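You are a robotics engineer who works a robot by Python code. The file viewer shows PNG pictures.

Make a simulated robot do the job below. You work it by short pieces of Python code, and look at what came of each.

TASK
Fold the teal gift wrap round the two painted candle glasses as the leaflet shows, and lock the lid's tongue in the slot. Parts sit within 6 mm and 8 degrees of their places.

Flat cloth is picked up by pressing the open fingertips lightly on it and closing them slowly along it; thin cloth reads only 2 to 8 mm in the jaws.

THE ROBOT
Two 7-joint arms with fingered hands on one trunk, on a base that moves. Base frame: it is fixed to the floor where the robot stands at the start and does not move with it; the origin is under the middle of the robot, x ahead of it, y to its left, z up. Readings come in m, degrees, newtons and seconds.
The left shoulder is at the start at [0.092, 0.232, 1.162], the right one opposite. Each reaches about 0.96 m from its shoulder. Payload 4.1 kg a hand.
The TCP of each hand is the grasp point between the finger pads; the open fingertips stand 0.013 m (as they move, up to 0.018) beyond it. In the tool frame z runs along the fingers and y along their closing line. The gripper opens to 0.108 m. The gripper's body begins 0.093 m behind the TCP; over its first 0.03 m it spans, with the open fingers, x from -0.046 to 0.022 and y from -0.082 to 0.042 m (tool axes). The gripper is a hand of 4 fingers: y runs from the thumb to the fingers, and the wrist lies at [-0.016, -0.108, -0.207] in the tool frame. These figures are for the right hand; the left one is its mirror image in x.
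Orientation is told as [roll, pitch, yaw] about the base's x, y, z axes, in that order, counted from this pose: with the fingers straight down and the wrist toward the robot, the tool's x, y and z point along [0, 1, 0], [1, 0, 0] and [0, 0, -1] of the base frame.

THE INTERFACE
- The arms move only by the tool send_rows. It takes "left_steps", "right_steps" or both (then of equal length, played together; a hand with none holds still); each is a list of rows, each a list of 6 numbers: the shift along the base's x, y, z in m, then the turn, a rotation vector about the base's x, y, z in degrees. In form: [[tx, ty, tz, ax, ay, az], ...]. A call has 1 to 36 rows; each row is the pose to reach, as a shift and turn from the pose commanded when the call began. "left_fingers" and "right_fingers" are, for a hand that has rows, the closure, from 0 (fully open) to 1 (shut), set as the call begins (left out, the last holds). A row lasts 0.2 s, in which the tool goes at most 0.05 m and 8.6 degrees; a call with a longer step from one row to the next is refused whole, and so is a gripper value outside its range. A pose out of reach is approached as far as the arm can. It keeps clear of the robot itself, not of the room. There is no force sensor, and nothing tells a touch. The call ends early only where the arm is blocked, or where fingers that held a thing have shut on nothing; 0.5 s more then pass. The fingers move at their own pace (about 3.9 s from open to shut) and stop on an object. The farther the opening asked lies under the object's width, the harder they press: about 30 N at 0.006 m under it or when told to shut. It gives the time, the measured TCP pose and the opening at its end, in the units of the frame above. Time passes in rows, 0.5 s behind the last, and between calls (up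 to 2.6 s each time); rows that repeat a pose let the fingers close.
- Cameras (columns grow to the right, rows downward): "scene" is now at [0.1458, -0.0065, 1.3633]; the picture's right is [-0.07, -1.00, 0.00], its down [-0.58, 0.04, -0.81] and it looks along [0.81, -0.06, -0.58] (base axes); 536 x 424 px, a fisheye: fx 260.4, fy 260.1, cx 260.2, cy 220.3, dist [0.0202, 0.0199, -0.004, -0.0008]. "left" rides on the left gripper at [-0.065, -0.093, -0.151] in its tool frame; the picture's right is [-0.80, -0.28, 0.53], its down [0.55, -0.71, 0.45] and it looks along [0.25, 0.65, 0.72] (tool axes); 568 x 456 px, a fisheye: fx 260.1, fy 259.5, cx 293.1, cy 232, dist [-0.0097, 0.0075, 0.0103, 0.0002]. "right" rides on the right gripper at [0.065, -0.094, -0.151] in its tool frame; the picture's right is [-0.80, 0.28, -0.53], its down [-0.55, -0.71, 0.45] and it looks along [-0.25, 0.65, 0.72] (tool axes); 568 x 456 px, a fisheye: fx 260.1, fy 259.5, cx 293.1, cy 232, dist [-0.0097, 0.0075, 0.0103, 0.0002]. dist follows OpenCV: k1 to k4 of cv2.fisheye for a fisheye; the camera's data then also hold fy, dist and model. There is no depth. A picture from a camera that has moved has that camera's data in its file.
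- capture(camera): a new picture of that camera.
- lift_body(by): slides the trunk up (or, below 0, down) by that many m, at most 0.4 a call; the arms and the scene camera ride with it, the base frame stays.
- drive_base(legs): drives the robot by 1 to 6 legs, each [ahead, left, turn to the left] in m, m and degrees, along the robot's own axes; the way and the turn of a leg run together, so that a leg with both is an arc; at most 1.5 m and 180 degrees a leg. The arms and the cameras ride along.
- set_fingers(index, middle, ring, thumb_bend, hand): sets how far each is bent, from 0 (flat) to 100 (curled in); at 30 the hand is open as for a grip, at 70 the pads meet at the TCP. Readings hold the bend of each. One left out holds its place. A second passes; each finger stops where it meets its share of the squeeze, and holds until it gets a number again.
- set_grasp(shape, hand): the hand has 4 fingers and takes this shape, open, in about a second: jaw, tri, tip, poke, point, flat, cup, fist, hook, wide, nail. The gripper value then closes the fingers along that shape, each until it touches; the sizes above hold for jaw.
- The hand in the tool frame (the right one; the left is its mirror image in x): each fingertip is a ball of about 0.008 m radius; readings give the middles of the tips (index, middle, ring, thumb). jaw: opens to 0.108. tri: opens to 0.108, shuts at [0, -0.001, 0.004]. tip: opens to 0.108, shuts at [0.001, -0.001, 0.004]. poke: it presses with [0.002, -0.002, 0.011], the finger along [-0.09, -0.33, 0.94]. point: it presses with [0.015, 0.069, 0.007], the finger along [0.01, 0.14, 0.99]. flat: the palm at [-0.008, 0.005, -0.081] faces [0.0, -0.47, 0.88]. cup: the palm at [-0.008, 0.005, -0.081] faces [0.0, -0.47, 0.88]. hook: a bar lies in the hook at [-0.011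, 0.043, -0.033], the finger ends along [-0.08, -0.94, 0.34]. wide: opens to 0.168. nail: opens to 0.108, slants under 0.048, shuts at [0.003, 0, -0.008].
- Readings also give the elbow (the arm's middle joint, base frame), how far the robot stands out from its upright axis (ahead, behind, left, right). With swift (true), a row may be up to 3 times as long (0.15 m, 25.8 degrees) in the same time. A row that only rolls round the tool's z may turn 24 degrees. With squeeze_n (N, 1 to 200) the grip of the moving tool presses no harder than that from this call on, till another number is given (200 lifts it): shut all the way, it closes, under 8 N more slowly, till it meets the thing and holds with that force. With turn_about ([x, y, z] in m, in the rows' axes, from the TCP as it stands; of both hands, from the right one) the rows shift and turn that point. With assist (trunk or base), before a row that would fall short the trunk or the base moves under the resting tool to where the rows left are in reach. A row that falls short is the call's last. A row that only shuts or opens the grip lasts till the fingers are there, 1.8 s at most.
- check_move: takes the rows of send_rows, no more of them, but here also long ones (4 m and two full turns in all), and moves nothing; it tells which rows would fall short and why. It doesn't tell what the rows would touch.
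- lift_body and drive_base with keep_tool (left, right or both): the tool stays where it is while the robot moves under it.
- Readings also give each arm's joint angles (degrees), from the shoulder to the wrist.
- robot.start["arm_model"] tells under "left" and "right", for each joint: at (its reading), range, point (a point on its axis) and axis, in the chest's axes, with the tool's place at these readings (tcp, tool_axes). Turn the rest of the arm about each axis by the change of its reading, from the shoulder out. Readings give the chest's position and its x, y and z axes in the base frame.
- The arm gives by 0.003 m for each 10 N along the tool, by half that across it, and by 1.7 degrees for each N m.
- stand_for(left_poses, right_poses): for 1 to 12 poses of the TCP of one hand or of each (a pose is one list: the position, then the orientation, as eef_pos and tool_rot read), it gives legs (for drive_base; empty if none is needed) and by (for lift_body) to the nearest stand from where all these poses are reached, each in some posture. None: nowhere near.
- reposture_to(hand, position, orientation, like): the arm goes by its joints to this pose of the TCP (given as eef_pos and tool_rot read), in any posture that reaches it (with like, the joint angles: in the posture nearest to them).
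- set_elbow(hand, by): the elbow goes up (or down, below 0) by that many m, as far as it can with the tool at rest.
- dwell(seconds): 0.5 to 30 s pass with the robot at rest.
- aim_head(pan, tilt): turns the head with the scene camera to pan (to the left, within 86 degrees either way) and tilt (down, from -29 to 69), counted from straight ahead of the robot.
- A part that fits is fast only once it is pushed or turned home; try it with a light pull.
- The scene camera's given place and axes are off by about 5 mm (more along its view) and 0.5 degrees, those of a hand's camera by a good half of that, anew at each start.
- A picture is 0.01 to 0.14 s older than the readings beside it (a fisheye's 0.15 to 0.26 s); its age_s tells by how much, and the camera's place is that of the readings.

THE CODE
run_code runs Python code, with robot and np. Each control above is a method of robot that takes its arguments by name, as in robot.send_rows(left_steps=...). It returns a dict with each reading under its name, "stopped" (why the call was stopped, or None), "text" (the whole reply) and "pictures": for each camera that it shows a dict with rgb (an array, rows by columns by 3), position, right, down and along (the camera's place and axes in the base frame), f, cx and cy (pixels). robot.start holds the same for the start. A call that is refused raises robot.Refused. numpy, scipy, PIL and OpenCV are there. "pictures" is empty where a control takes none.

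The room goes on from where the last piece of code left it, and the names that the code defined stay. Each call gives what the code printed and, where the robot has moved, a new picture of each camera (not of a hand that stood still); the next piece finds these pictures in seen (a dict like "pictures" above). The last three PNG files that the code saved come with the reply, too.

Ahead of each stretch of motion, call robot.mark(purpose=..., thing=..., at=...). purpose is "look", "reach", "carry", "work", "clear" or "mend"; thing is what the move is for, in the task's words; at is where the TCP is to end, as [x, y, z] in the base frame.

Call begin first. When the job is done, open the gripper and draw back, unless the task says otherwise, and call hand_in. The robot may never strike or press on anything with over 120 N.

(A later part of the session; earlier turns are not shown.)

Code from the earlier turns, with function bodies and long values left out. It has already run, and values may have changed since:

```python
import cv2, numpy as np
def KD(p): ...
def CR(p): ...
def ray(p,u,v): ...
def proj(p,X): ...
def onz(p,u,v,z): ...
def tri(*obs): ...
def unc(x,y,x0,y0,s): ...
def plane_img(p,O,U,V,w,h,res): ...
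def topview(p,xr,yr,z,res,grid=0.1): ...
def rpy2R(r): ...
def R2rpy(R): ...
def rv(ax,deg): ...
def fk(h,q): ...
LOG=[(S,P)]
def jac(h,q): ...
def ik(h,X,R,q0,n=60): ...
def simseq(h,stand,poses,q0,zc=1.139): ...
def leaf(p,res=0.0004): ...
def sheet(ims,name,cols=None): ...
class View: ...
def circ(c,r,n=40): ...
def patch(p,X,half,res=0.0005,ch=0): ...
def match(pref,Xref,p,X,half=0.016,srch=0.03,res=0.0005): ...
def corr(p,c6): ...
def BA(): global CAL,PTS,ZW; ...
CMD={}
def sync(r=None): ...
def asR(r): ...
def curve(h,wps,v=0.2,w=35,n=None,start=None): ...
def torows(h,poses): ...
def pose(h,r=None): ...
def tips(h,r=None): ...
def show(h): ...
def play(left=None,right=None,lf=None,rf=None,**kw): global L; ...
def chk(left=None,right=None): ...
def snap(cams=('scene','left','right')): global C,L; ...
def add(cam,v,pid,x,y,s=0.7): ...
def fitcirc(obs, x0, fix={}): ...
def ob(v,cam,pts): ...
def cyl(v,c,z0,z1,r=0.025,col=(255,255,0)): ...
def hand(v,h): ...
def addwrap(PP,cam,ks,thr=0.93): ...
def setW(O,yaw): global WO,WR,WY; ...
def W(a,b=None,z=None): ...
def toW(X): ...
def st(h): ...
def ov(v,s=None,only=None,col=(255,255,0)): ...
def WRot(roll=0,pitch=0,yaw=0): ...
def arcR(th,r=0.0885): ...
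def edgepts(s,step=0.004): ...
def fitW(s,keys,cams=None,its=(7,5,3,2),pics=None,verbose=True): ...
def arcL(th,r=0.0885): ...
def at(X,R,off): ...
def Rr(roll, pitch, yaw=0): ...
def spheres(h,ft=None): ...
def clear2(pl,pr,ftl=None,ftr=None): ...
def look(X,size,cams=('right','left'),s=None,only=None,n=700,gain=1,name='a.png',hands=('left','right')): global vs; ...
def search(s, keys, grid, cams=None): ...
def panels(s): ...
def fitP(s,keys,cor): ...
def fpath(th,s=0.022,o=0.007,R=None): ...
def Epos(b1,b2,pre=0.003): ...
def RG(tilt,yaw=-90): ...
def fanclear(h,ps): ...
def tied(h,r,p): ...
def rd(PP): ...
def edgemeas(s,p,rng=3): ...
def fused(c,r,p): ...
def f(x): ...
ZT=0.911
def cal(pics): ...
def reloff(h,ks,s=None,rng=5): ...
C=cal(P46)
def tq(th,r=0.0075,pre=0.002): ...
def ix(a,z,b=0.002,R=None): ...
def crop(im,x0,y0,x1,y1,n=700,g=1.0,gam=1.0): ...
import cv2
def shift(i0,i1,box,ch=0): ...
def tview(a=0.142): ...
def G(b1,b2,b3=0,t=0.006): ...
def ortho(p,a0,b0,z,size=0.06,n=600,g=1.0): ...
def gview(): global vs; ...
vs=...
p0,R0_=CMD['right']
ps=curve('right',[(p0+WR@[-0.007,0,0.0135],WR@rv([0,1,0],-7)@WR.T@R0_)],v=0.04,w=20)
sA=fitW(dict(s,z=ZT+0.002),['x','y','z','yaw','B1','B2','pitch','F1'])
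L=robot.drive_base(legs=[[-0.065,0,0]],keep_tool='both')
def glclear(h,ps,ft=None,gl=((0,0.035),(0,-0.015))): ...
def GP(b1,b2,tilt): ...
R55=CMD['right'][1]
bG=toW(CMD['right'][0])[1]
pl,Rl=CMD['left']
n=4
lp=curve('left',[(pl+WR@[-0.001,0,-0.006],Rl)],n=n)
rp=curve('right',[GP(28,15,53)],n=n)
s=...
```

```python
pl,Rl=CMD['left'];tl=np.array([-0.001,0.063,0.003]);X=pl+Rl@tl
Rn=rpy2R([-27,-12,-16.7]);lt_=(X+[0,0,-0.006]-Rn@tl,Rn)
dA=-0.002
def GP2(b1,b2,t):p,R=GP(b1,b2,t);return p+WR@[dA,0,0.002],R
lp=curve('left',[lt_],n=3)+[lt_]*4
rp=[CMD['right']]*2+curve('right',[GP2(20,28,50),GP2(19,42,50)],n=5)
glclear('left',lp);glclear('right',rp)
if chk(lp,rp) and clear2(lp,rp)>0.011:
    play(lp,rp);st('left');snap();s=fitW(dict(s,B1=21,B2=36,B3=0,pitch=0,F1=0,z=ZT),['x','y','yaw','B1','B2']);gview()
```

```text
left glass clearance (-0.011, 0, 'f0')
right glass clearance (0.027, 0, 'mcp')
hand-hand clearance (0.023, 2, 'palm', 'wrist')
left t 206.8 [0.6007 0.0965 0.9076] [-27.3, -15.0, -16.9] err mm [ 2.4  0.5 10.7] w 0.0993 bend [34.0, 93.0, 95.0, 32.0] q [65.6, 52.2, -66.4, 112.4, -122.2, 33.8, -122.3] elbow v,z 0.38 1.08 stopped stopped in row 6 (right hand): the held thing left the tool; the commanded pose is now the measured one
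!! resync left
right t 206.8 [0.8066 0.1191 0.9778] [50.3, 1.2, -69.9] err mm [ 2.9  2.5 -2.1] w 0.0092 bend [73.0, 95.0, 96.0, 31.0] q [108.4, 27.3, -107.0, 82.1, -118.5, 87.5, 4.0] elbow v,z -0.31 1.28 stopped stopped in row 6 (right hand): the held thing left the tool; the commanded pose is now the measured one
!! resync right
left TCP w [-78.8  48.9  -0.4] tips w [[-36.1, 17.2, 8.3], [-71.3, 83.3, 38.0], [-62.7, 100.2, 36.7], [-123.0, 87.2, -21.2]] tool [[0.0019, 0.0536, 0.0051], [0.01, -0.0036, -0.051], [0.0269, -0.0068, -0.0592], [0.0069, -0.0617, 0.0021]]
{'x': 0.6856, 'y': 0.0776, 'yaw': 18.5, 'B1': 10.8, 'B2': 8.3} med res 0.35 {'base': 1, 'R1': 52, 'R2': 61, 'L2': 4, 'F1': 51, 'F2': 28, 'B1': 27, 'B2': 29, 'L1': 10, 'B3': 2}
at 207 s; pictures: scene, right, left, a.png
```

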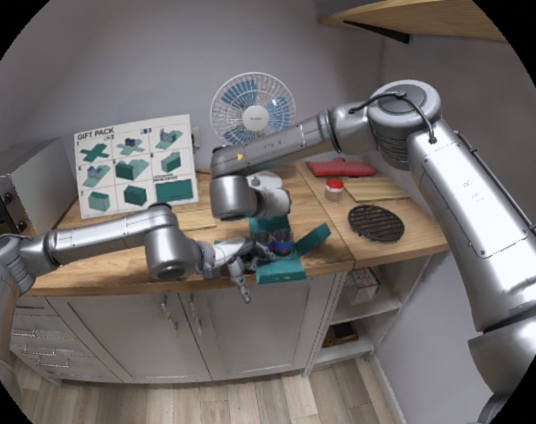

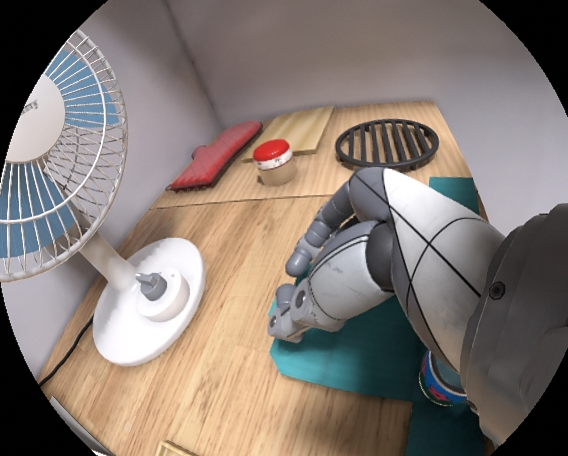

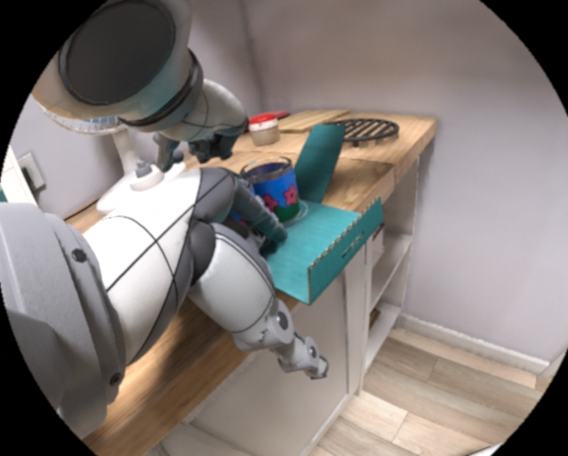

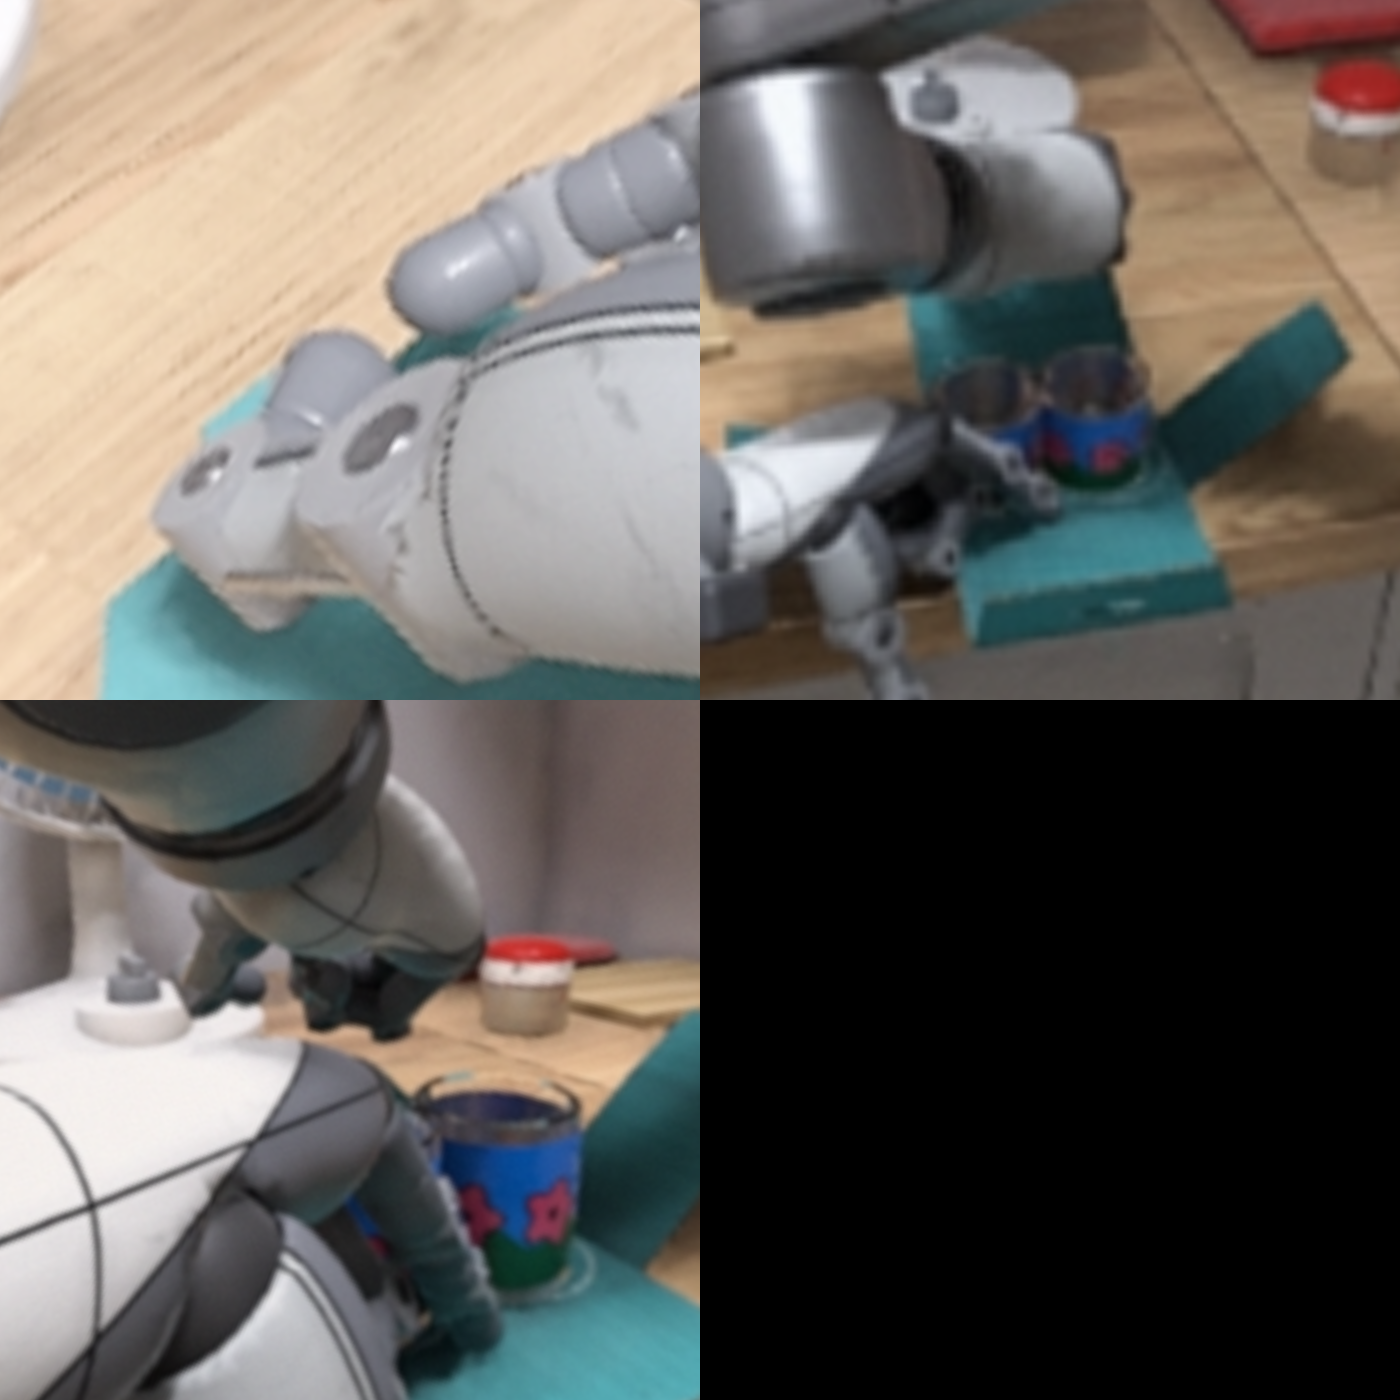

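```python
ims=[]
for i in range(21,37):
    r,rw=LOG[i];print(i,r['time_s'],r['right_shape'],r['right_eef_pos'],r['right_tool_rot'],r['right_width'],list(rw))
    if 'right' in rw:
        p=tied('right',r,rw['right']);v=View(p,pose('right',r)[0],0.17,400,gain=1.2);im=v.im.copy();cv2.putText(im,'%d t=%.1f'%(i,r['time_s']),(5,20),0,0.6,(255,0,0),2);ims.append(im)
sheet(ims,'a.png',4)
ims=[]
for i in range(21,37):
    r,rw=LOG[i]
    if 'left' in rw:
        p=tied('left',r,rw['left']);v=View(p,pose('right',r)[0],0.2,400,gain=1.2);im=v.im.copy();cv2.putText(im,'%d t=%.1f'%(i,r['time_s']),(5,20),0,0.6,(255,0,0),2);ims.append(im)
sheet(ims,'b.png',4)
```

```text
21 75.2 fingers [0.63, 0.045, 0.9162] [14.8, -19.9, 13.9] 0.0329 ['scene', 'left', 'right']
22 75.2 fingers [0.63, 0.045, 0.9162] [14.8, -19.9, 13.9] 0.0329 ['scene', 'left', 'right']
23 76.9 fingers [0.6502, 0.0489, 0.9024] [14.8, -19.9, 13.9] 0.0208 ['scene', 'left', 'right']
24 79.4 fingers [0.6847, 0.0532, 0.9372] [14.8, -20.0, 14.0] 0.0356 ['scene', 'left', 'right']
25 82.0 fingers [0.6512, 0.0434, 0.911] [14.6, -19.8, 14.0] 0.0265 ['scene', 'left', 'right']
26 84.2 fingers [0.6365, 0.0407, 0.9046] [14.8, -19.9, 13.8] 0.0303 ['scene', 'left', 'right']
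27 88.6 fingers [0.6293, 0.0568, 0.9138] [20.0, -20.1, 18.6] 0.043 ['scene', 'left', 'right']
28 90.9 fingers [0.6293, 0.0569, 0.9138] [20.0, -20.1, 18.6] 0.0526 ['scene', 'left', 'right']
29 94.2 fingers [0.6292, 0.0567, 0.9138] [20.0, -20.1, 18.6] 0.0525 ['scene', 'left', 'right']
30 97.3 fingers [0.6563, 0.0845, 0.9482] [20.0, -20.1, 18.6] 0.0586 ['scene', 'left', 'right']
31 107.8 tip [0.6198, 0.0556, 0.9165] [20.1, -20.2, 17.9] 0.0412 ['scene', 'left', 'right']
32 109.9 tip [0.6461, 0.0629, 0.9397] [20.0, -20.1, 18.0] 0.0401 ['scene', 'left', 'right']
33 113.7 tip [0.6733, 0.0714, 0.9489] [19.8, -26.9, 18.3] 0.0417 ['scene', 'left', 'right']
34 115.3 tip [0.6386, 0.0526, 0.9497] [20.2, -18.2, 19.3] 0.0396 ['scene', 'left', 'right']
35 119.6 tip [0.6729, 0.0685, 0.9374] [20.1, -23.7, 19.7] 0.0223 ['scene', 'left', 'right']
36 127.7 tip [0.6754, 0.07, 0.9363] [20.0, -24.1, 19.6] 0.0218 ['scene', 'left', 'right']
at 207 s; pictures: a.png, b.png
```

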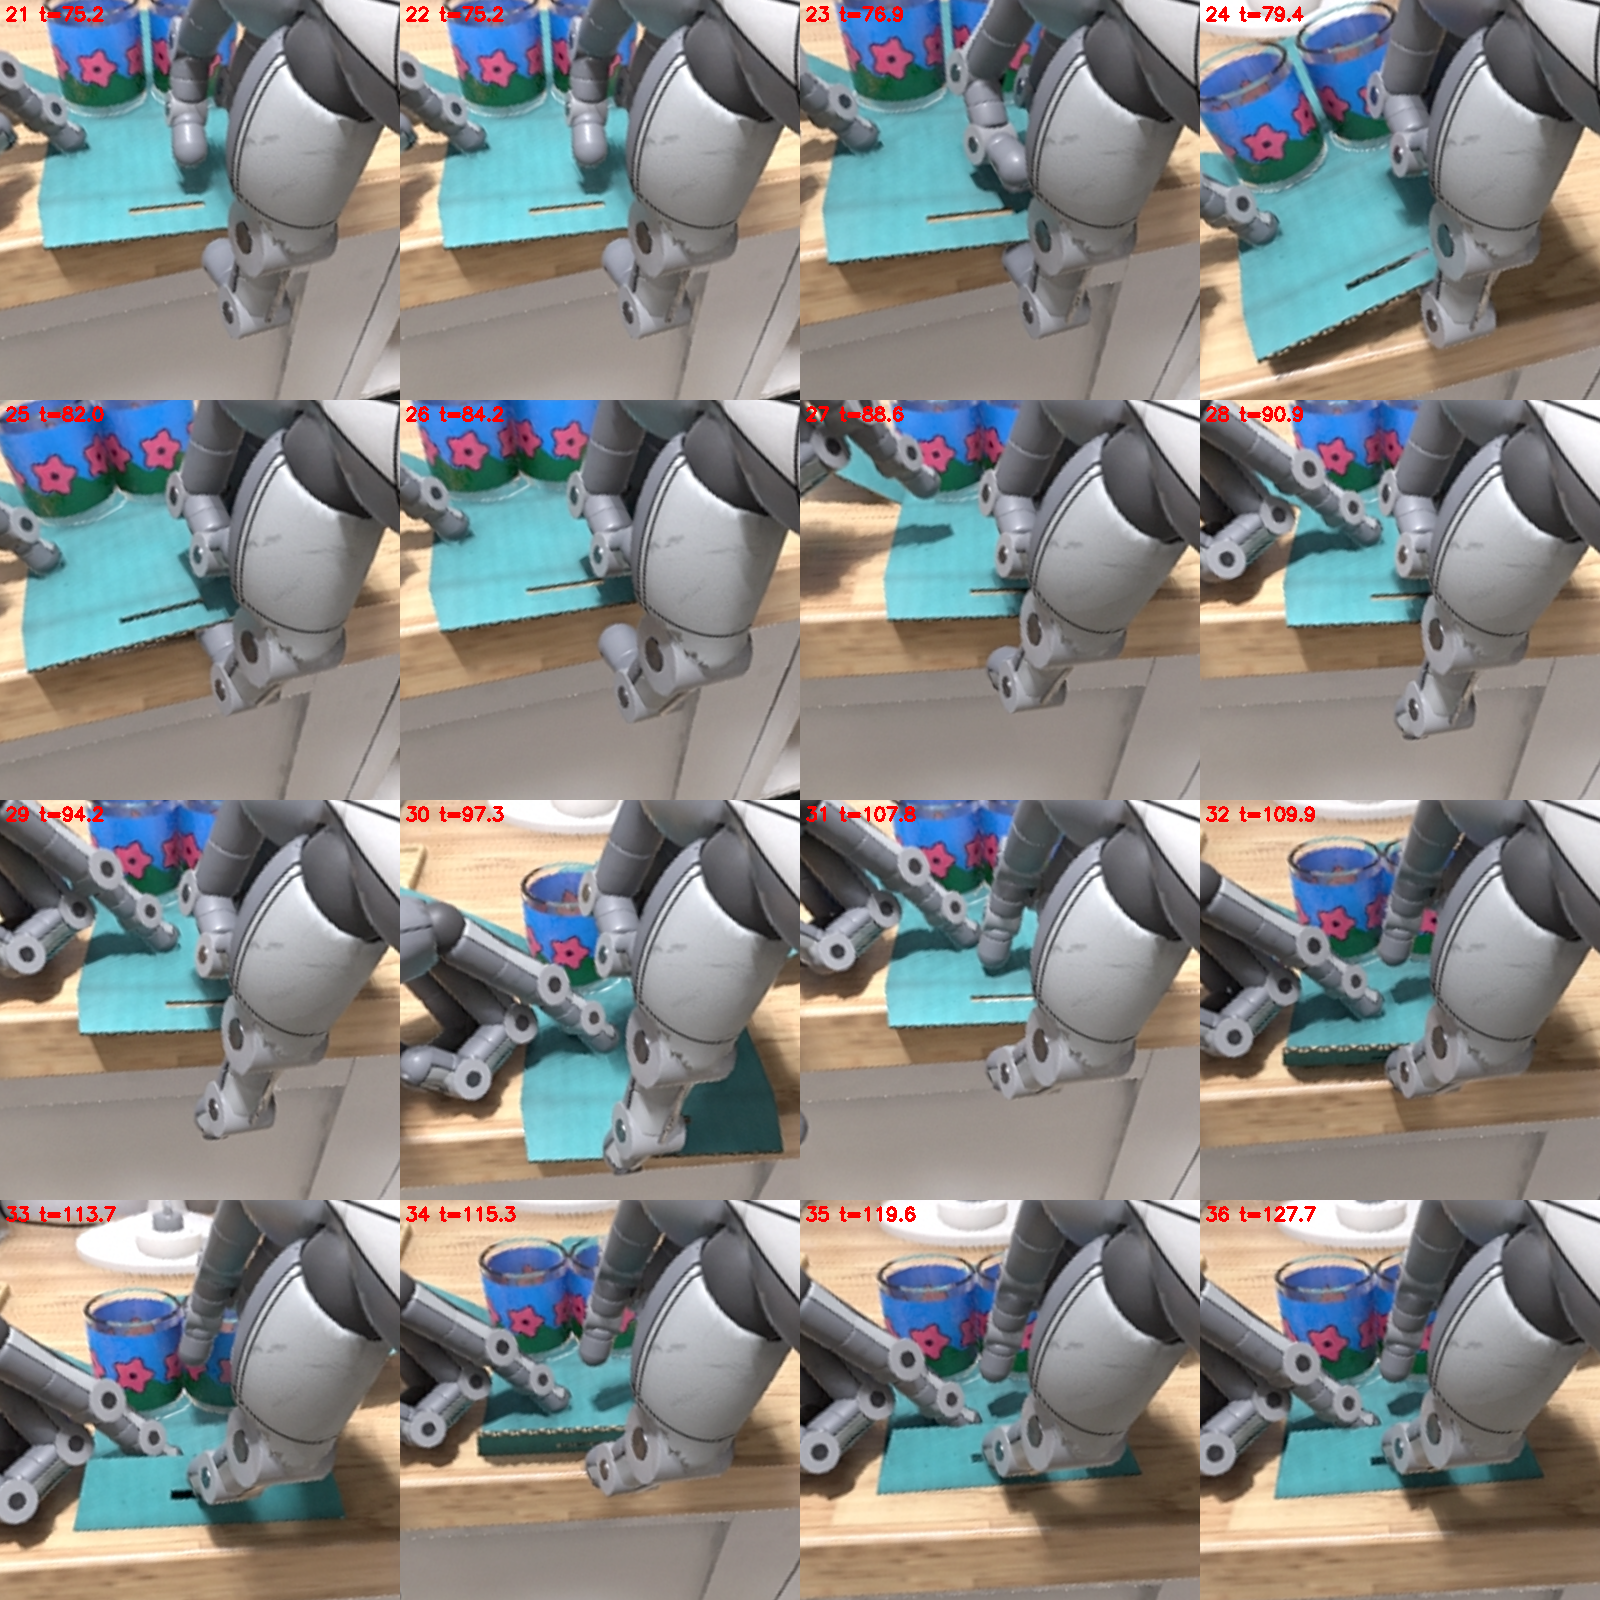

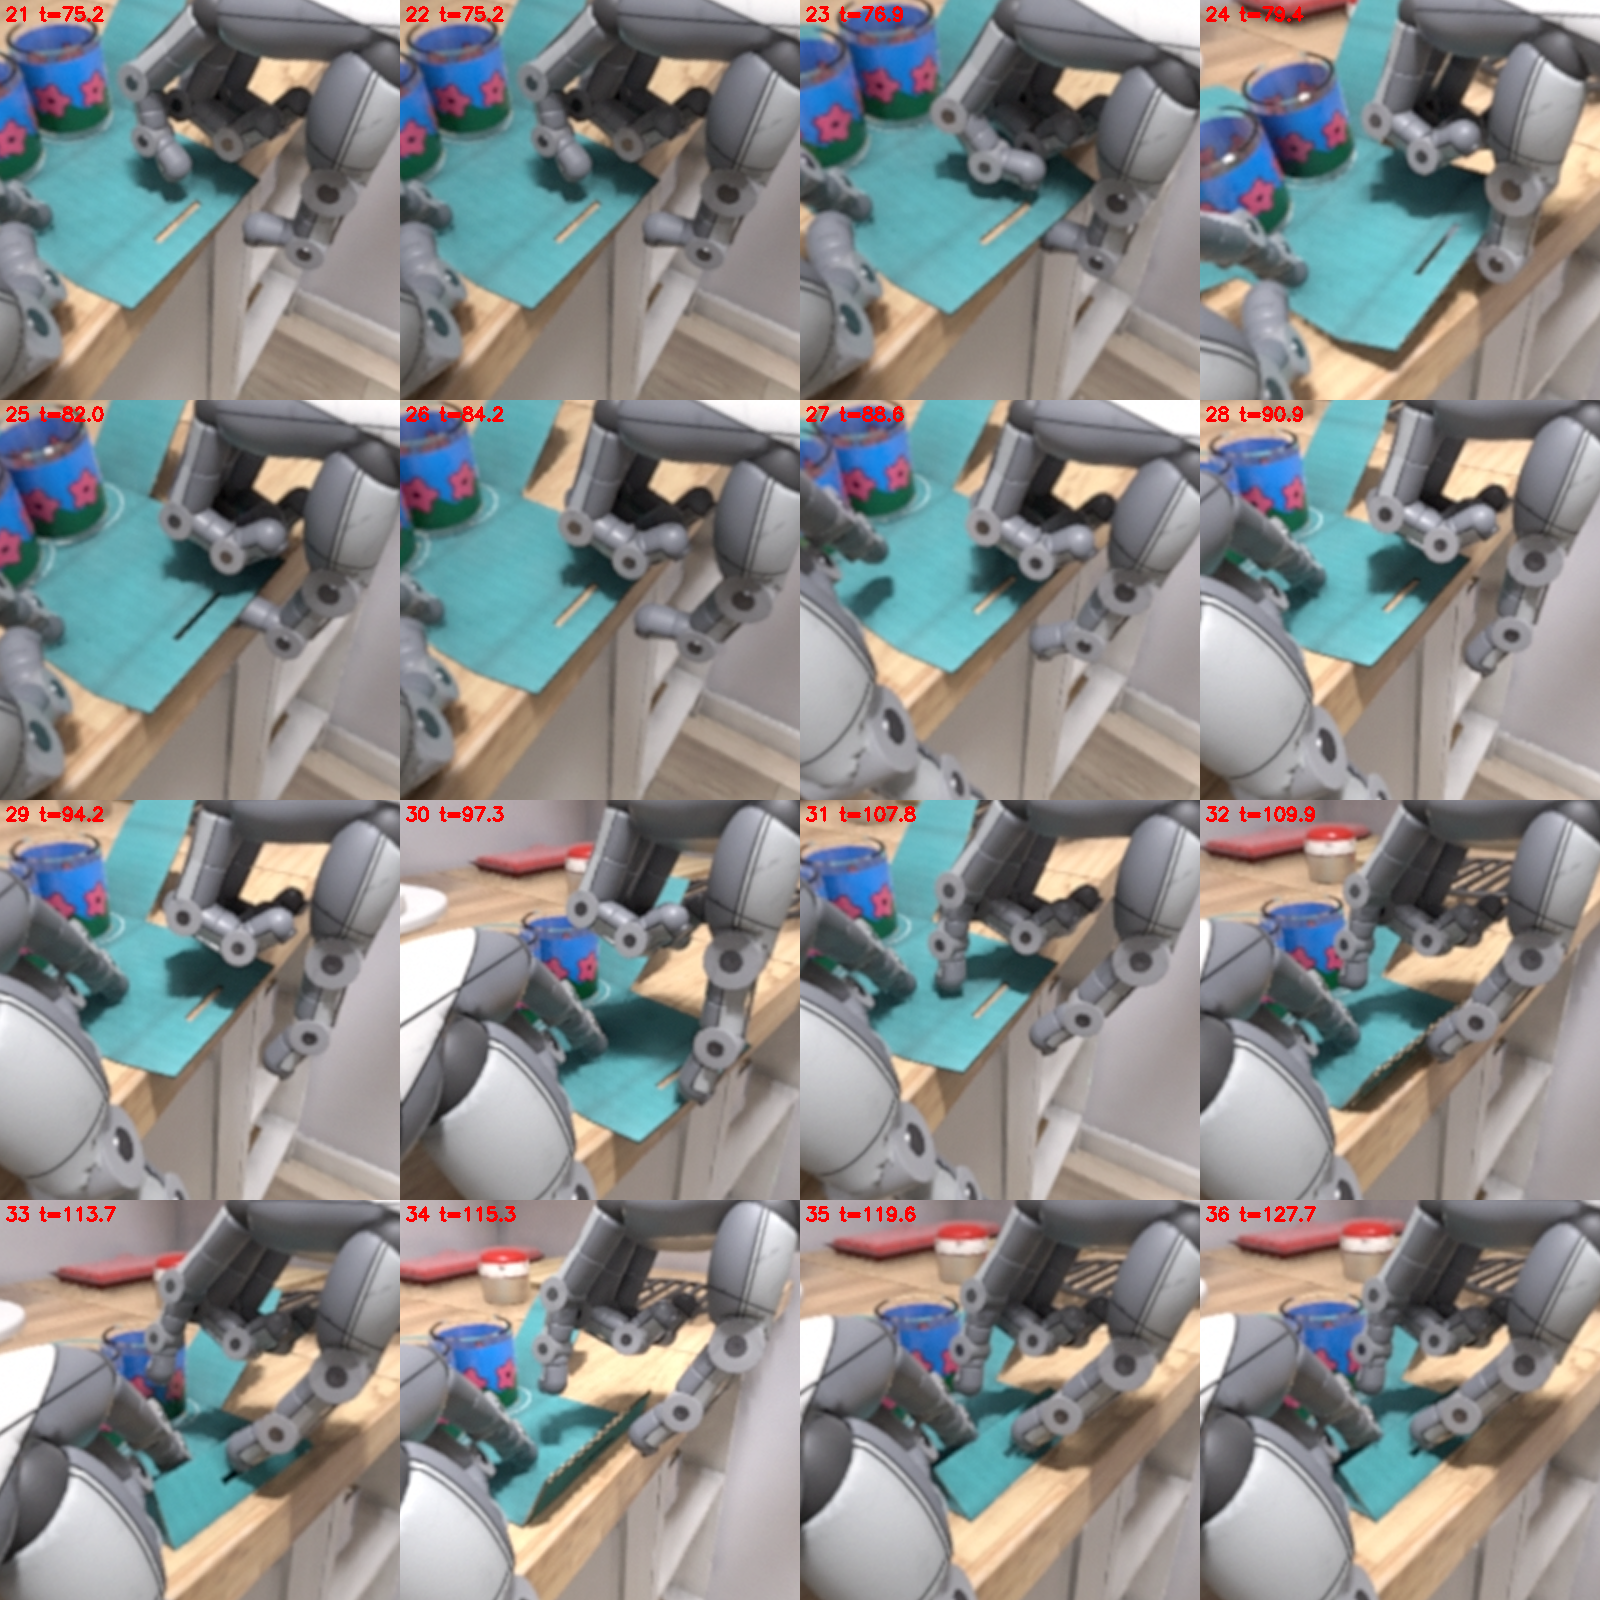

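```python
setW([s['x'],s['y'],0.908],s['yaw']);s['B3']=12;WS=dict(s)
ixN=np.array([0,0.028,0.004]);RB=WRot(0,3,0);da=0
def ix(a,z,b=0.0,R=None): return at([a+da,b,z],RB if R is None else R,ixN)
print(toW(CMD['right'][0]))
rp=curve('right',[(W(0.135,0,0.080),RG(25,-65)),(W(0.148,0,0.062),RG(3,-18)),ix(0.175,0.037)],v=0.1,w=38)
n=len(rp);pl,Rl=CMD['left'];lp=[(pl,Rl)]*(n-4)+curve('left',[(pl-[0,0,0.007],Rl)],n=4)
robot.mark(purpose='reach',thing="lid's tongue",at=rp[-1][0].tolist())
fanclear('right',rp);glclear('right',rp)
if chk(lp,rp) and clear2(lp,rp)>0.011:
    L=robot.set_grasp(shape='tip',hand='right')
    play(lp,rp,rf=0.62,squeeze_n=200);st('left');st('right');snap();s=fitW(s,['x','y','yaw','B1','B2','B3'])
    look([0.14,0,0.03],0.12,cams=('right','right','scene','scene'),gain=1.3,hands=())
    ov(vs[1],s,None);hand(vs[1],'right');vs[3]=View(C['scene'],W(0.04,0,0.02),0.33,700);sheet([v.im for v in vs],'a.png',2)
```

```text
[0.128  0.0011 0.0698]
fan clearance (0.111, 13, 'f0')
right glass clearance (0.039, 0, 'mcp')
hand-hand clearance (0.029, 0, 'palm', 'wrist')
left t 212.2 [0.5991 0.0964 0.9054] [-27.5, -16.1, -16.7] err mm [-1.6 -0.1  4.8] w 0.0988 bend [34.0, 93.0, 95.0, 32.0] q [64.4, 52.2, -65.9, 112.8, -124.1, 33.2, -121.7] elbow v,z 0.39 1.08 stopped None
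right t 212.2 [0.8252 0.1233 0.9491] [0.0, 3.1, 18.5] err mm [-0.  -0.9 -1.4] w 0.0392 bend [55.0, 93.0, 95.0, 55.0] q [99.9, 39.3, -98.4, 66.9, -93.8, 53.0, -129.1] elbow v,z -0.40 1.25 stopped None
left TCP w [-76.1  45.2  -2.6] tips w [[-33.3, 12.2, 9.0], [-69.4, 80.2, 35.4], [-61.0, 97.3, 34.0], [-120.4, 82.8, -24.6]] tool [[-0.0004, 0.0551, 0.0045], [0.01, -0.0036, -0.051], [0.0269, -0.0068, -0.0592], [0.0069, -0.0617, 0.0021]]
right TCP w [146.9  -0.8  41.1] tips w [[174.8, -1.0, 35.4], [146.1, -10.5, 92.5], [143.2, -27.9, 101.5], [118.0, -3.2, 39.2]] tool [[-0.0002, 0.0281, 0.0042], [-0.0097, -0.0036, -0.0513], [-0.0271, -0.007, -0.0601], [-0.0023, -0.0288, 0.0035]]
{'x': 0.6838, 'y': 0.0779, 'yaw': 17.9, 'B1': 14.4, 'B2': -0.3, 'B3': -1.4} med res 0.48 {'R1': 52, 'R2': 44, 'L2': 9, 'F1': 50, 'F2': 29, 'B1': 44, 'B2': 58, 'B3': 6, 'L1': 13}
at 212 s; pictures: scene, right, a.png
```

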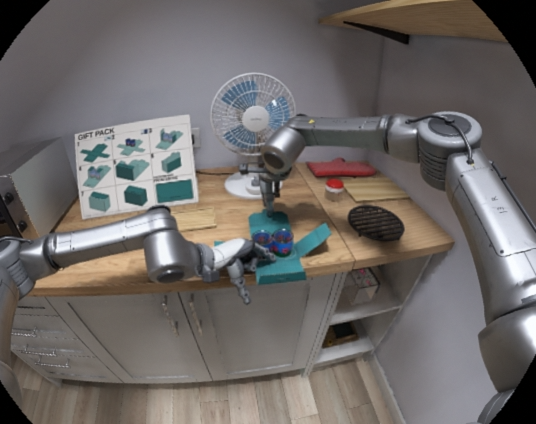

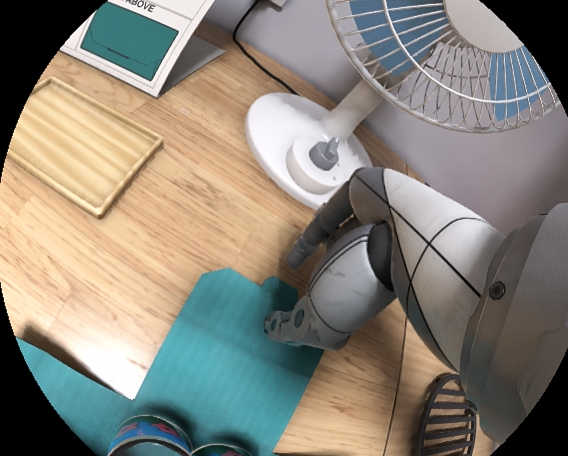

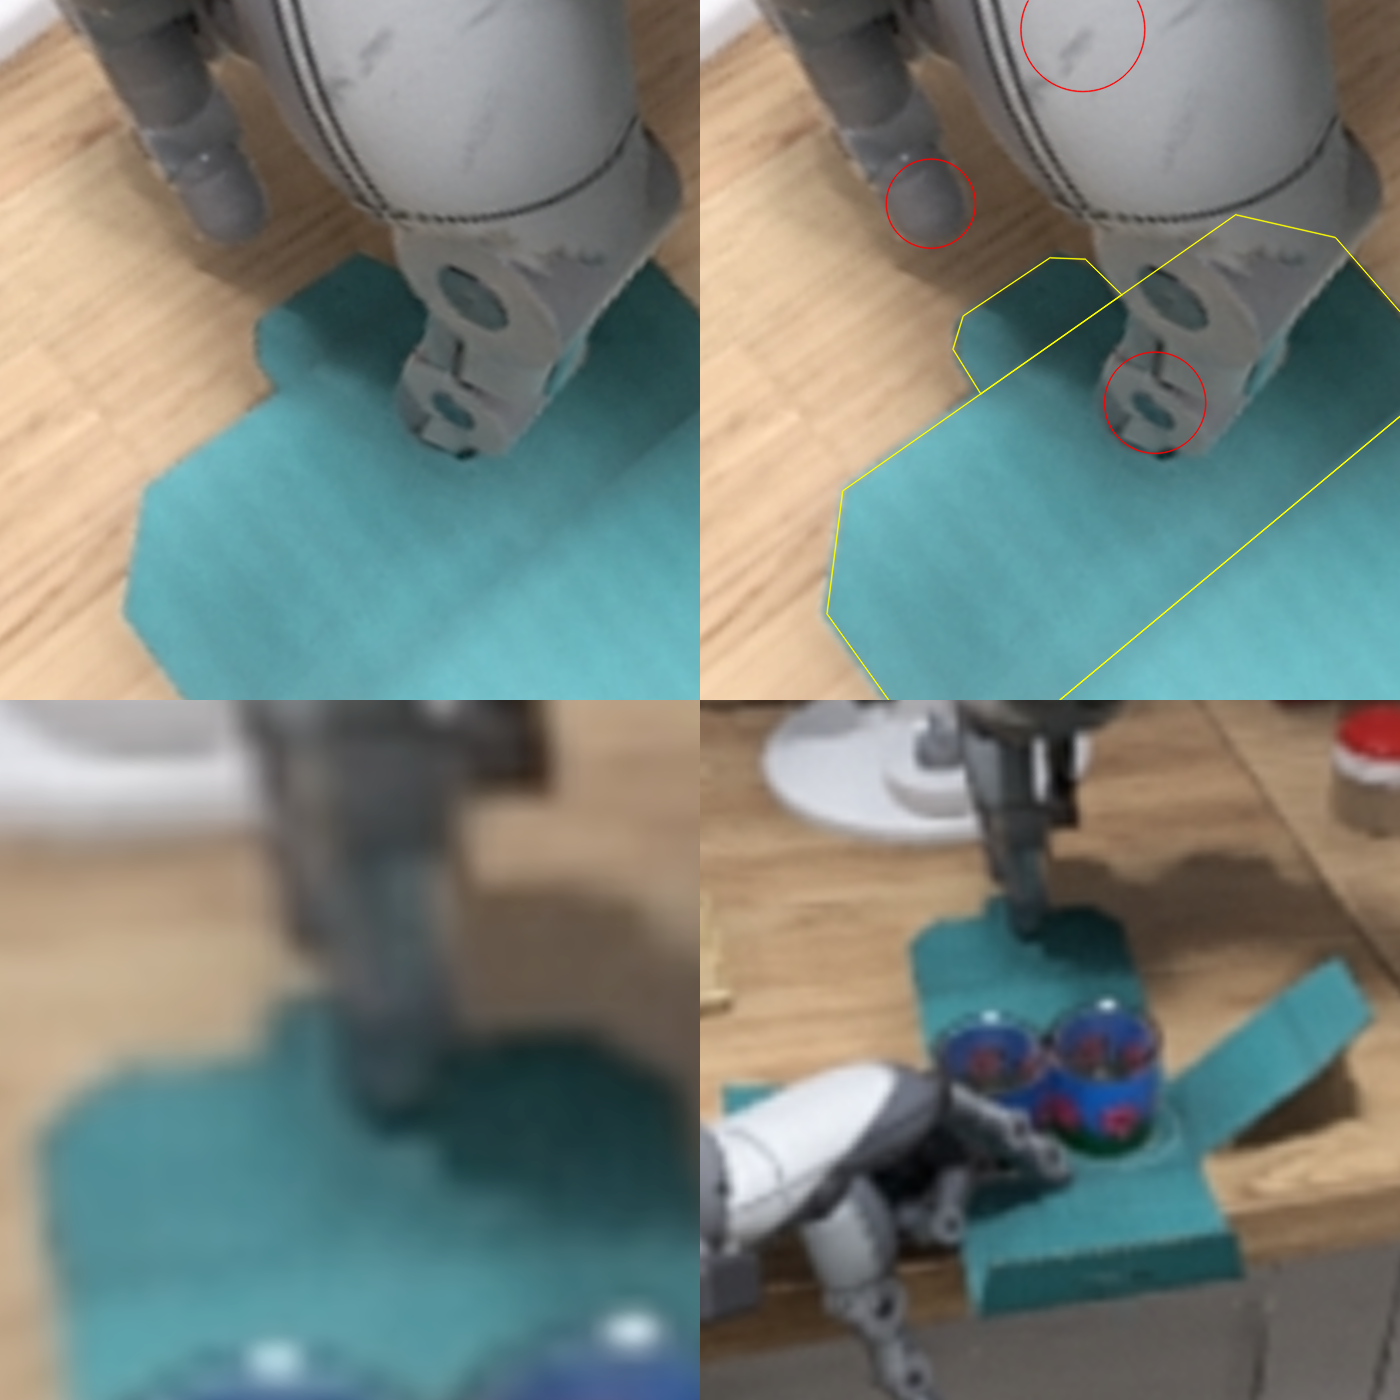

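```python
setW([s['x'],s['y'],0.908],s['yaw']);WS=dict(s);d=reloff('right',['B2','B3']);st('right');print(toW(CMD['right'][0]+CMD['right'][1]@ixN))
ixN=np.array([0,0.0195,0.004])
def ip(a,z,p,b=0.0): return ix(a,z,b,WRot(0,p,0))
rp=curve('right',[ip(0.169,0.0335,10),ip(0.1595,0.0305,10)],v=0.025,w=15)
rp+=curve('right',[ip(0.158,0.026,7),ip(0.1562,0.0215,4),ip(0.1535,0.0185,2.5),ip(0.1505,0.0165,1.5)],v=0.016,w=10,start=rp[-1])
robot.mark(purpose='work',thing="lid's tongue",at=rp[-1][0].tolist())
def tview(X=(0.142,0,0.01),size=0.09):
    look(X,size,cams=('right','right','scene','scene'),gain=1.4,hands=())
    ov(vs[1],s,None);hand(vs[1],'right');vs[3]=View(C['scene'],W(0.04,0,0.02),0.33,700);sheet([v.im for v in vs],'a.png',2)
if chk(right=rp):
    play(right=rp,rf=0.8);st('right');st('left');snap();s=fitW(dict(s,B1=0,B2=4,B3=90),['x','y','yaw','B1','B2']);tview()
```

```text
offset in right camera [ 0.0785 -0.2465] 26
right TCP w [148.5  -0.2  41.1] tips w [[176.3, -0.1, 35.4], [147.8, -9.9, 92.5], [145.0, -27.3, 101.5], [119.6, -2.8, 39.2]] tool [[-0.0002, 0.0281, 0.0042], [-0.0097, -0.0036, -0.0513], [-0.0271, -0.007, -0.0601], [-0.0023, -0.0288, 0.0035]]
[0.1766 0.001  0.037 ]
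right t 215.7 [0.8094 0.1185 0.9286] [-0.2, 1.4, 17.6] err mm [ 0.8  0.4 -0.4] w 0.0193 bend [61.0, 97.0, 99.0, 64.0] q [99.9, 40.5, -100.2, 73.1, -99.4, 51.3, -120.7] elbow v,z -0.41 1.25 stopped None
right TCP w [132.    0.1  20.6] tips w [[150.9, 0.2, 15.6], [129.5, -8.9, 78.5], [126.4, -26.0, 86.7], [122.3, 1.6, 19.9]] tool [[0.0002, 0.019, 0.0045], [-0.0092, -0.0039, -0.0578], [-0.0264, -0.0071, -0.0659], [0.0014, -0.0097, 0.0009]]
left TCP w [-76.2  42.1  -2.3] tips w [[-33.0, 10.1, 8.9], [-69.8, 77.0, 35.8], [-61.5, 94.1, 34.4], [-120.8, 79.3, -24.3]] tool [[0.0004, 0.0547, 0.0044], [0.01, -0.0036, -0.051], [0.0269, -0.0068, -0.0592], [0.0069, -0.0617, 0.0021]]
{'x': 0.6833, 'y': 0.0776, 'yaw': 18.3, 'B1': 2.4, 'B2': 5.7} med res 0.44 {'R1': 60, 'R2': 43, 'L2': 10, 'F1': 50, 'F2': 30, 'B1': 40, 'B2': 56, 'B3': 3, 'L1': 14}
at 216 s; pictures: scene, right, a.png
```

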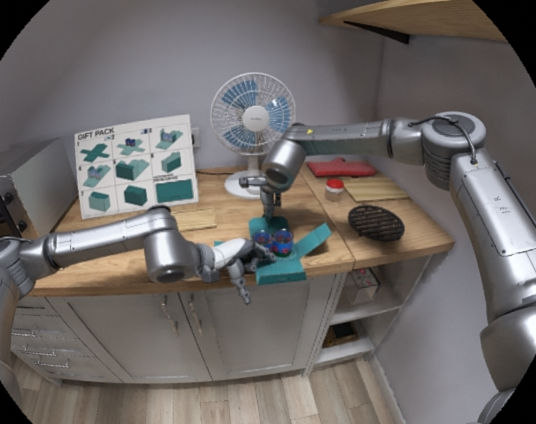

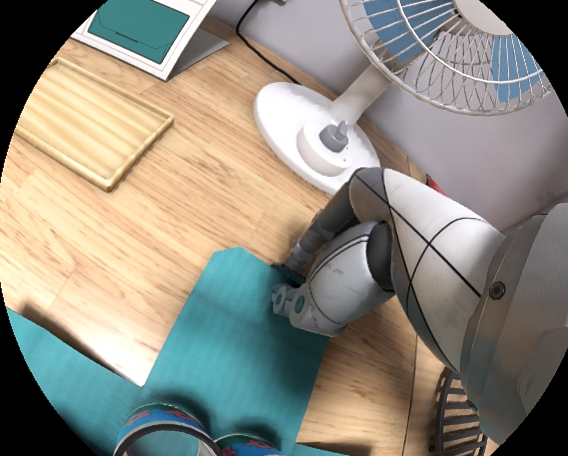

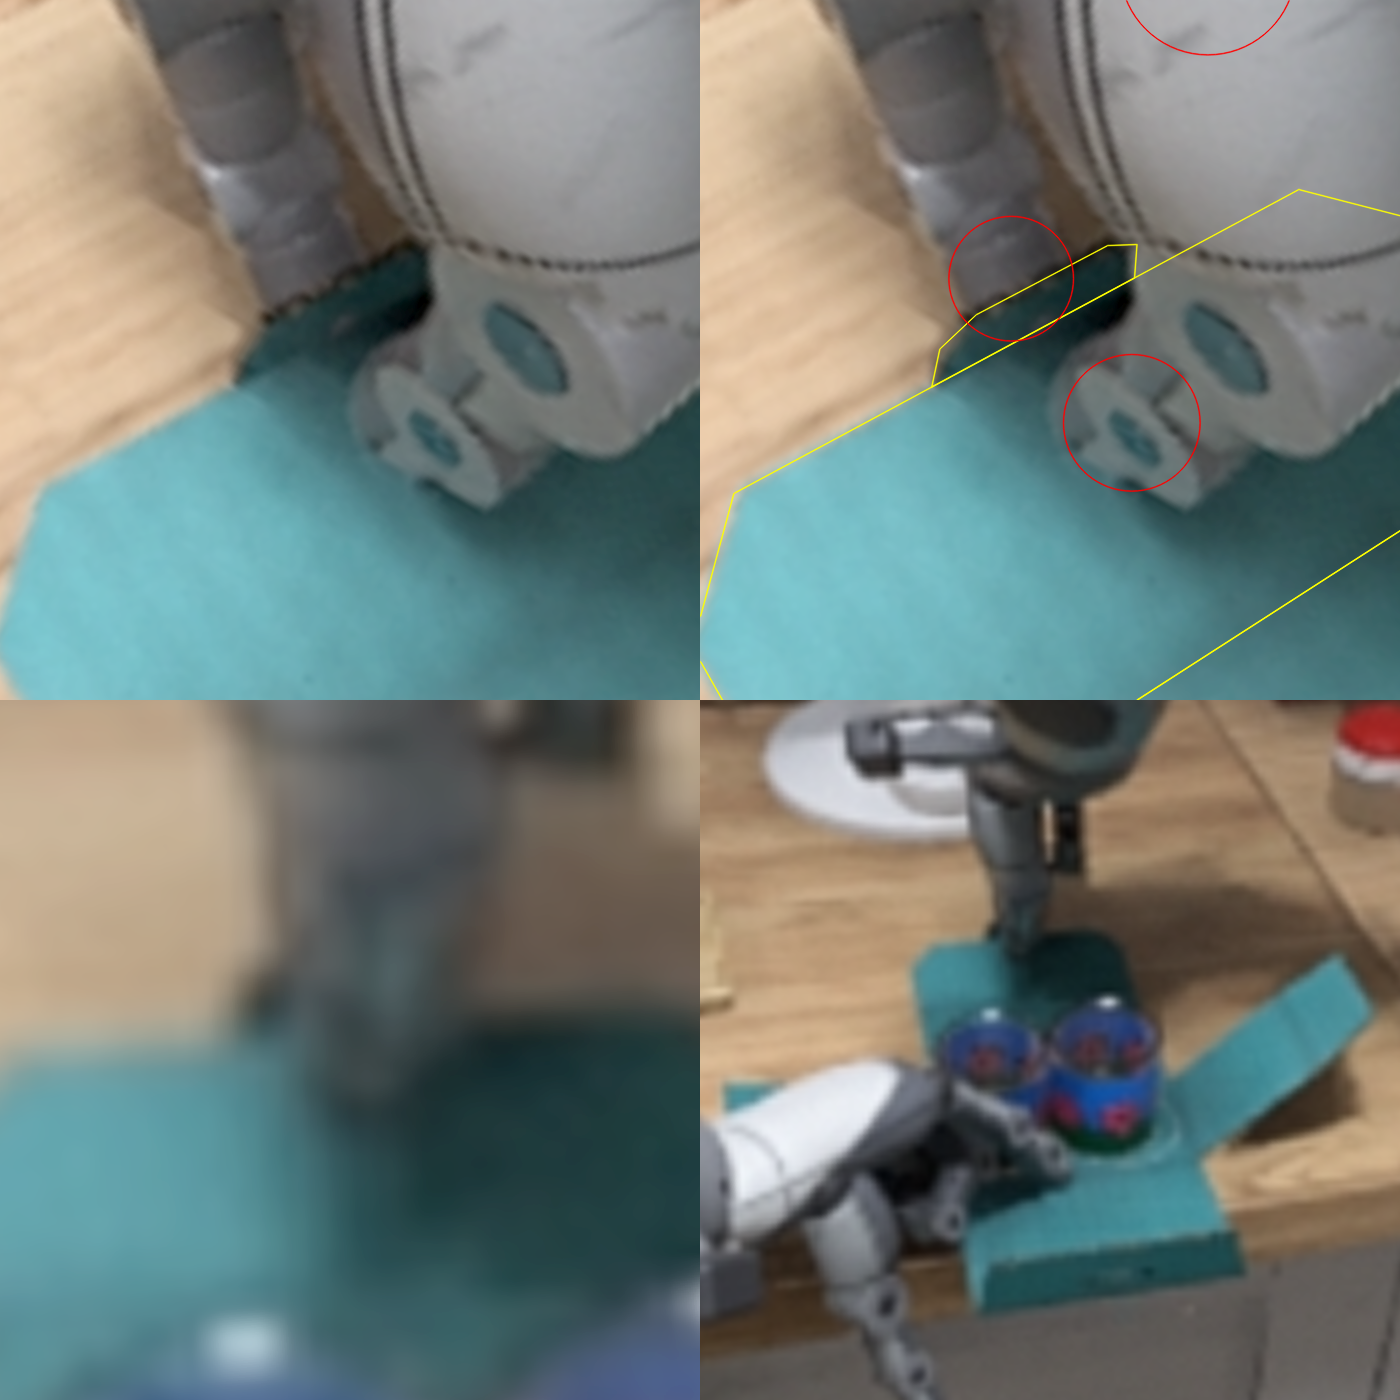

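```python
rp=curve('right',[ip(0.160,0.016,-1.5)],n=4)
play(right=rp);st('right');snap();s=fitW(dict(s,B1=2,B2=0,B3=45),['x','y','yaw','B1','B2','B3']);tview()
```

```text
right t 219.1 [0.8175 0.1209 0.9271] [0.4, -1.3, 17.8] err mm [ 0.1 -0.1 -0.4] w 0.017 bend [66.0, 98.0, 100.0, 64.0] q [100.6, 40.3, -101.9, 73.7, -101.9, 48.6, -117.6] elbow v,z -0.41 1.25 stopped None
right TCP w [140.4  -0.1  19.1] tips w [[153.9, 0.7, 15.3], [135.5, -8.8, 77.7], [131.2, -27.2, 85.3], [129.4, 0.6, 17.3]] tool [[0.0008, 0.0134, 0.0041], [-0.0083, -0.0036, -0.0588], [-0.0267, -0.0077, -0.0666], [0.0007, -0.0111, 0.0016]]
{'x': 0.6842, 'y': 0.078, 'yaw': 17.9, 'B1': 1.5, 'B2': 3.6, 'B3': 87.2} med res 0.64 {'R1': 50, 'R2': 43, 'L2': 8, 'F1': 50, 'F2': 29, 'B1': 38, 'B2': 58, 'L1': 13, 'B3': 3}
at 219 s; pictures: scene, right, a.png
```

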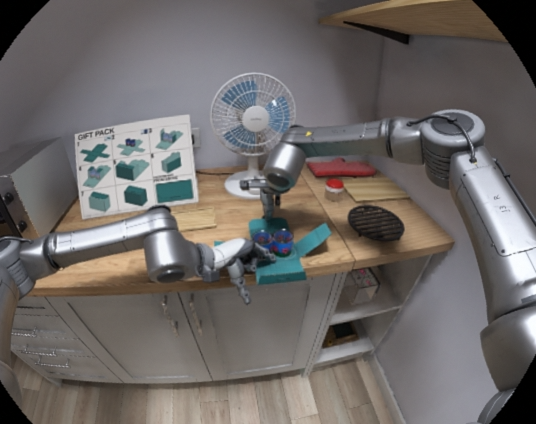

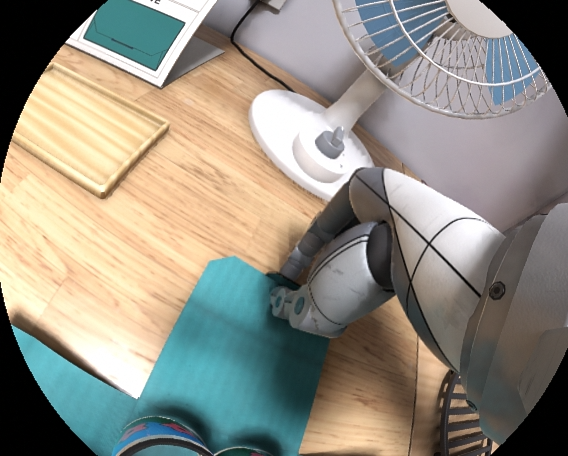

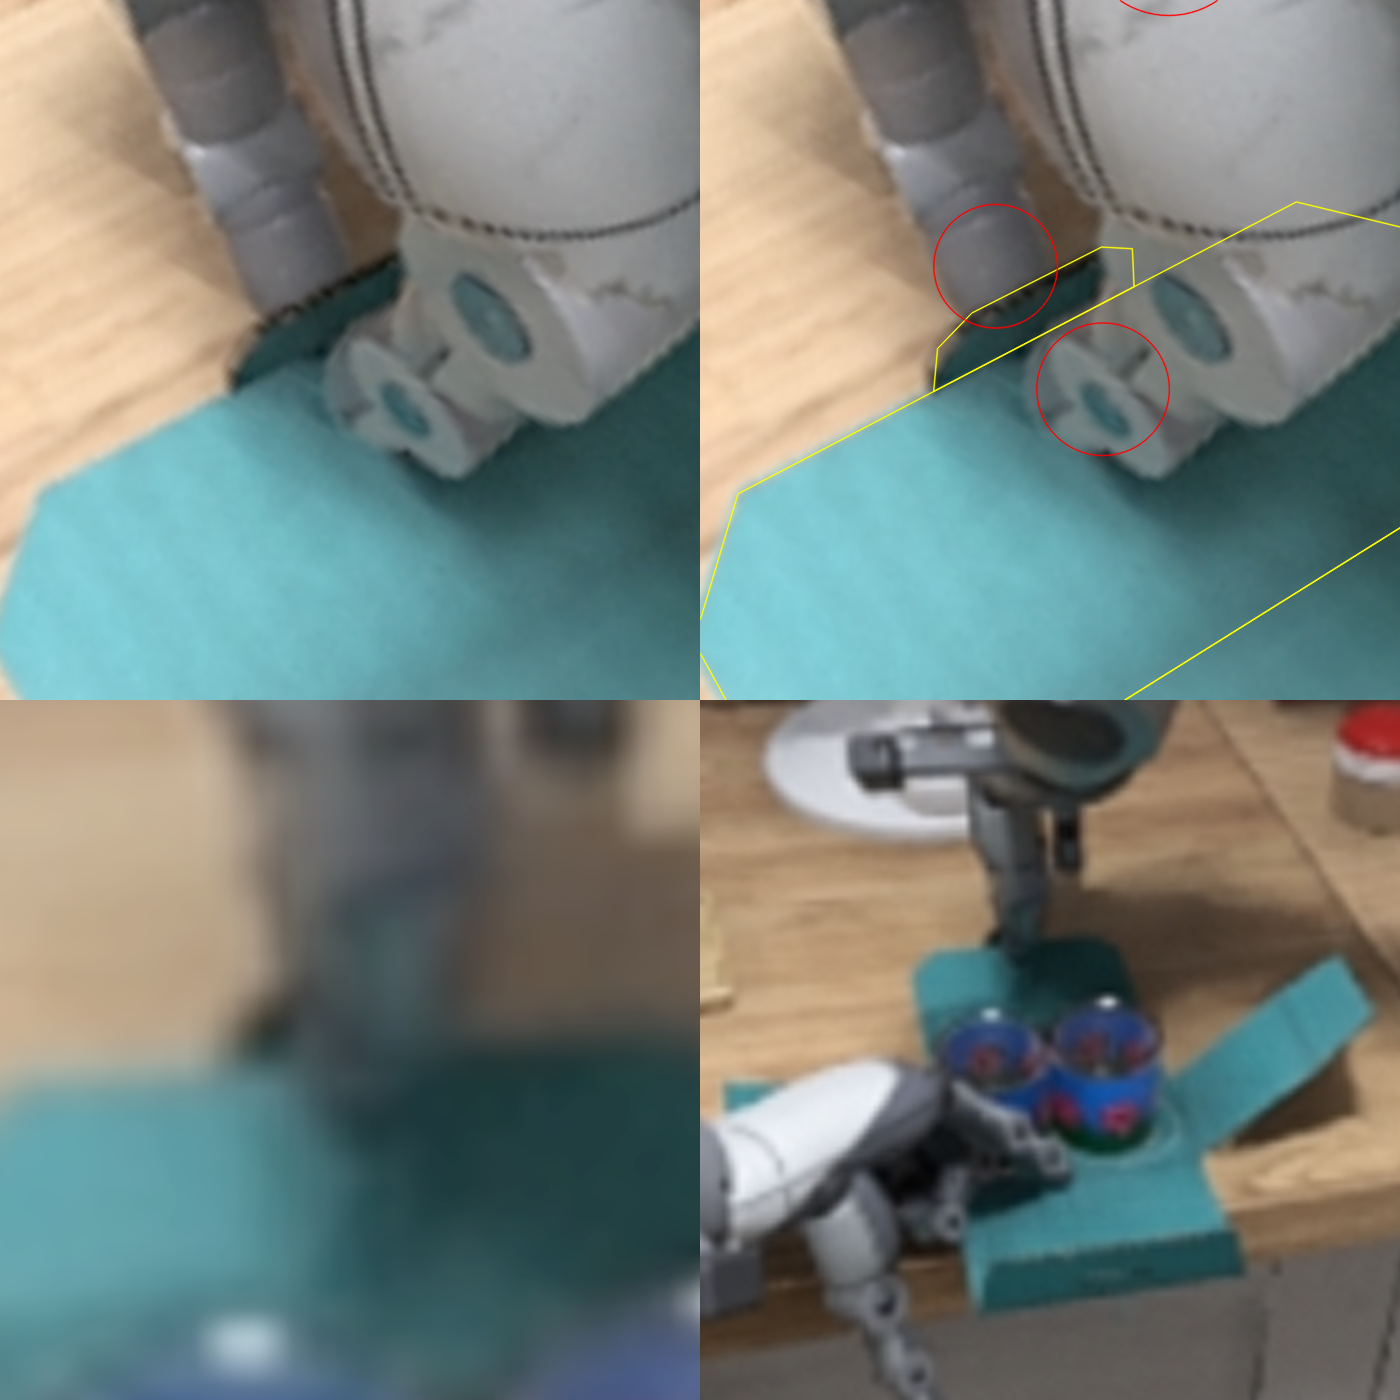

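```python
ixN=np.array([0,0.0245,0.004])
rp=curve('right',[ip(0.159,0.016,-1.0)],n=4)
rp+=curve('right',[ip(0.153,0.0168,-0.5),ip(0.147,0.0165,0)],n=5,start=rp[-1])
play(right=rp,rf=0.70);st('right');snap();s=fitW(dict(s,B1=1,B2=0,B3=115),['x','y','yaw','B1','B2']);tview()
```

```text
right t 223.4 [0.7994 0.1146 0.9276] [-0.1, 0.1, 17.8] err mm [-1.  -0.9 -0.9] w 0.0351 bend [55.0, 93.0, 95.0, 57.0] q [101.3, 41.4, -102.1, 76.8, -101.7, 50.2, -116.3] elbow v,z -0.41 1.26 stopped None
right TCP w [121.3  -0.5  19.6] tips w [[148.5, -0.1, 15.0], [117.9, -10.0, 70.2], [113.8, -28.1, 79.7], [96.4, -2.4, 16.2]] tool [[0.0005, 0.0272, 0.0046], [-0.0096, -0.0034, -0.0506], [-0.0277, -0.0075, -0.06], [-0.0019, -0.0249, 0.0034]]
{'x': 0.684, 'y': 0.0774, 'yaw': 18.1, 'B1': 1.1, 'B2': -0.5} med res 0.64 {'R1': 66, 'R2': 48, 'L2': 13, 'F1': 49, 'F2': 31, 'B1': 39, 'B2': 56, 'B3': 3, 'L1': 13}
at 223 s; pictures: scene, right, a.png
```

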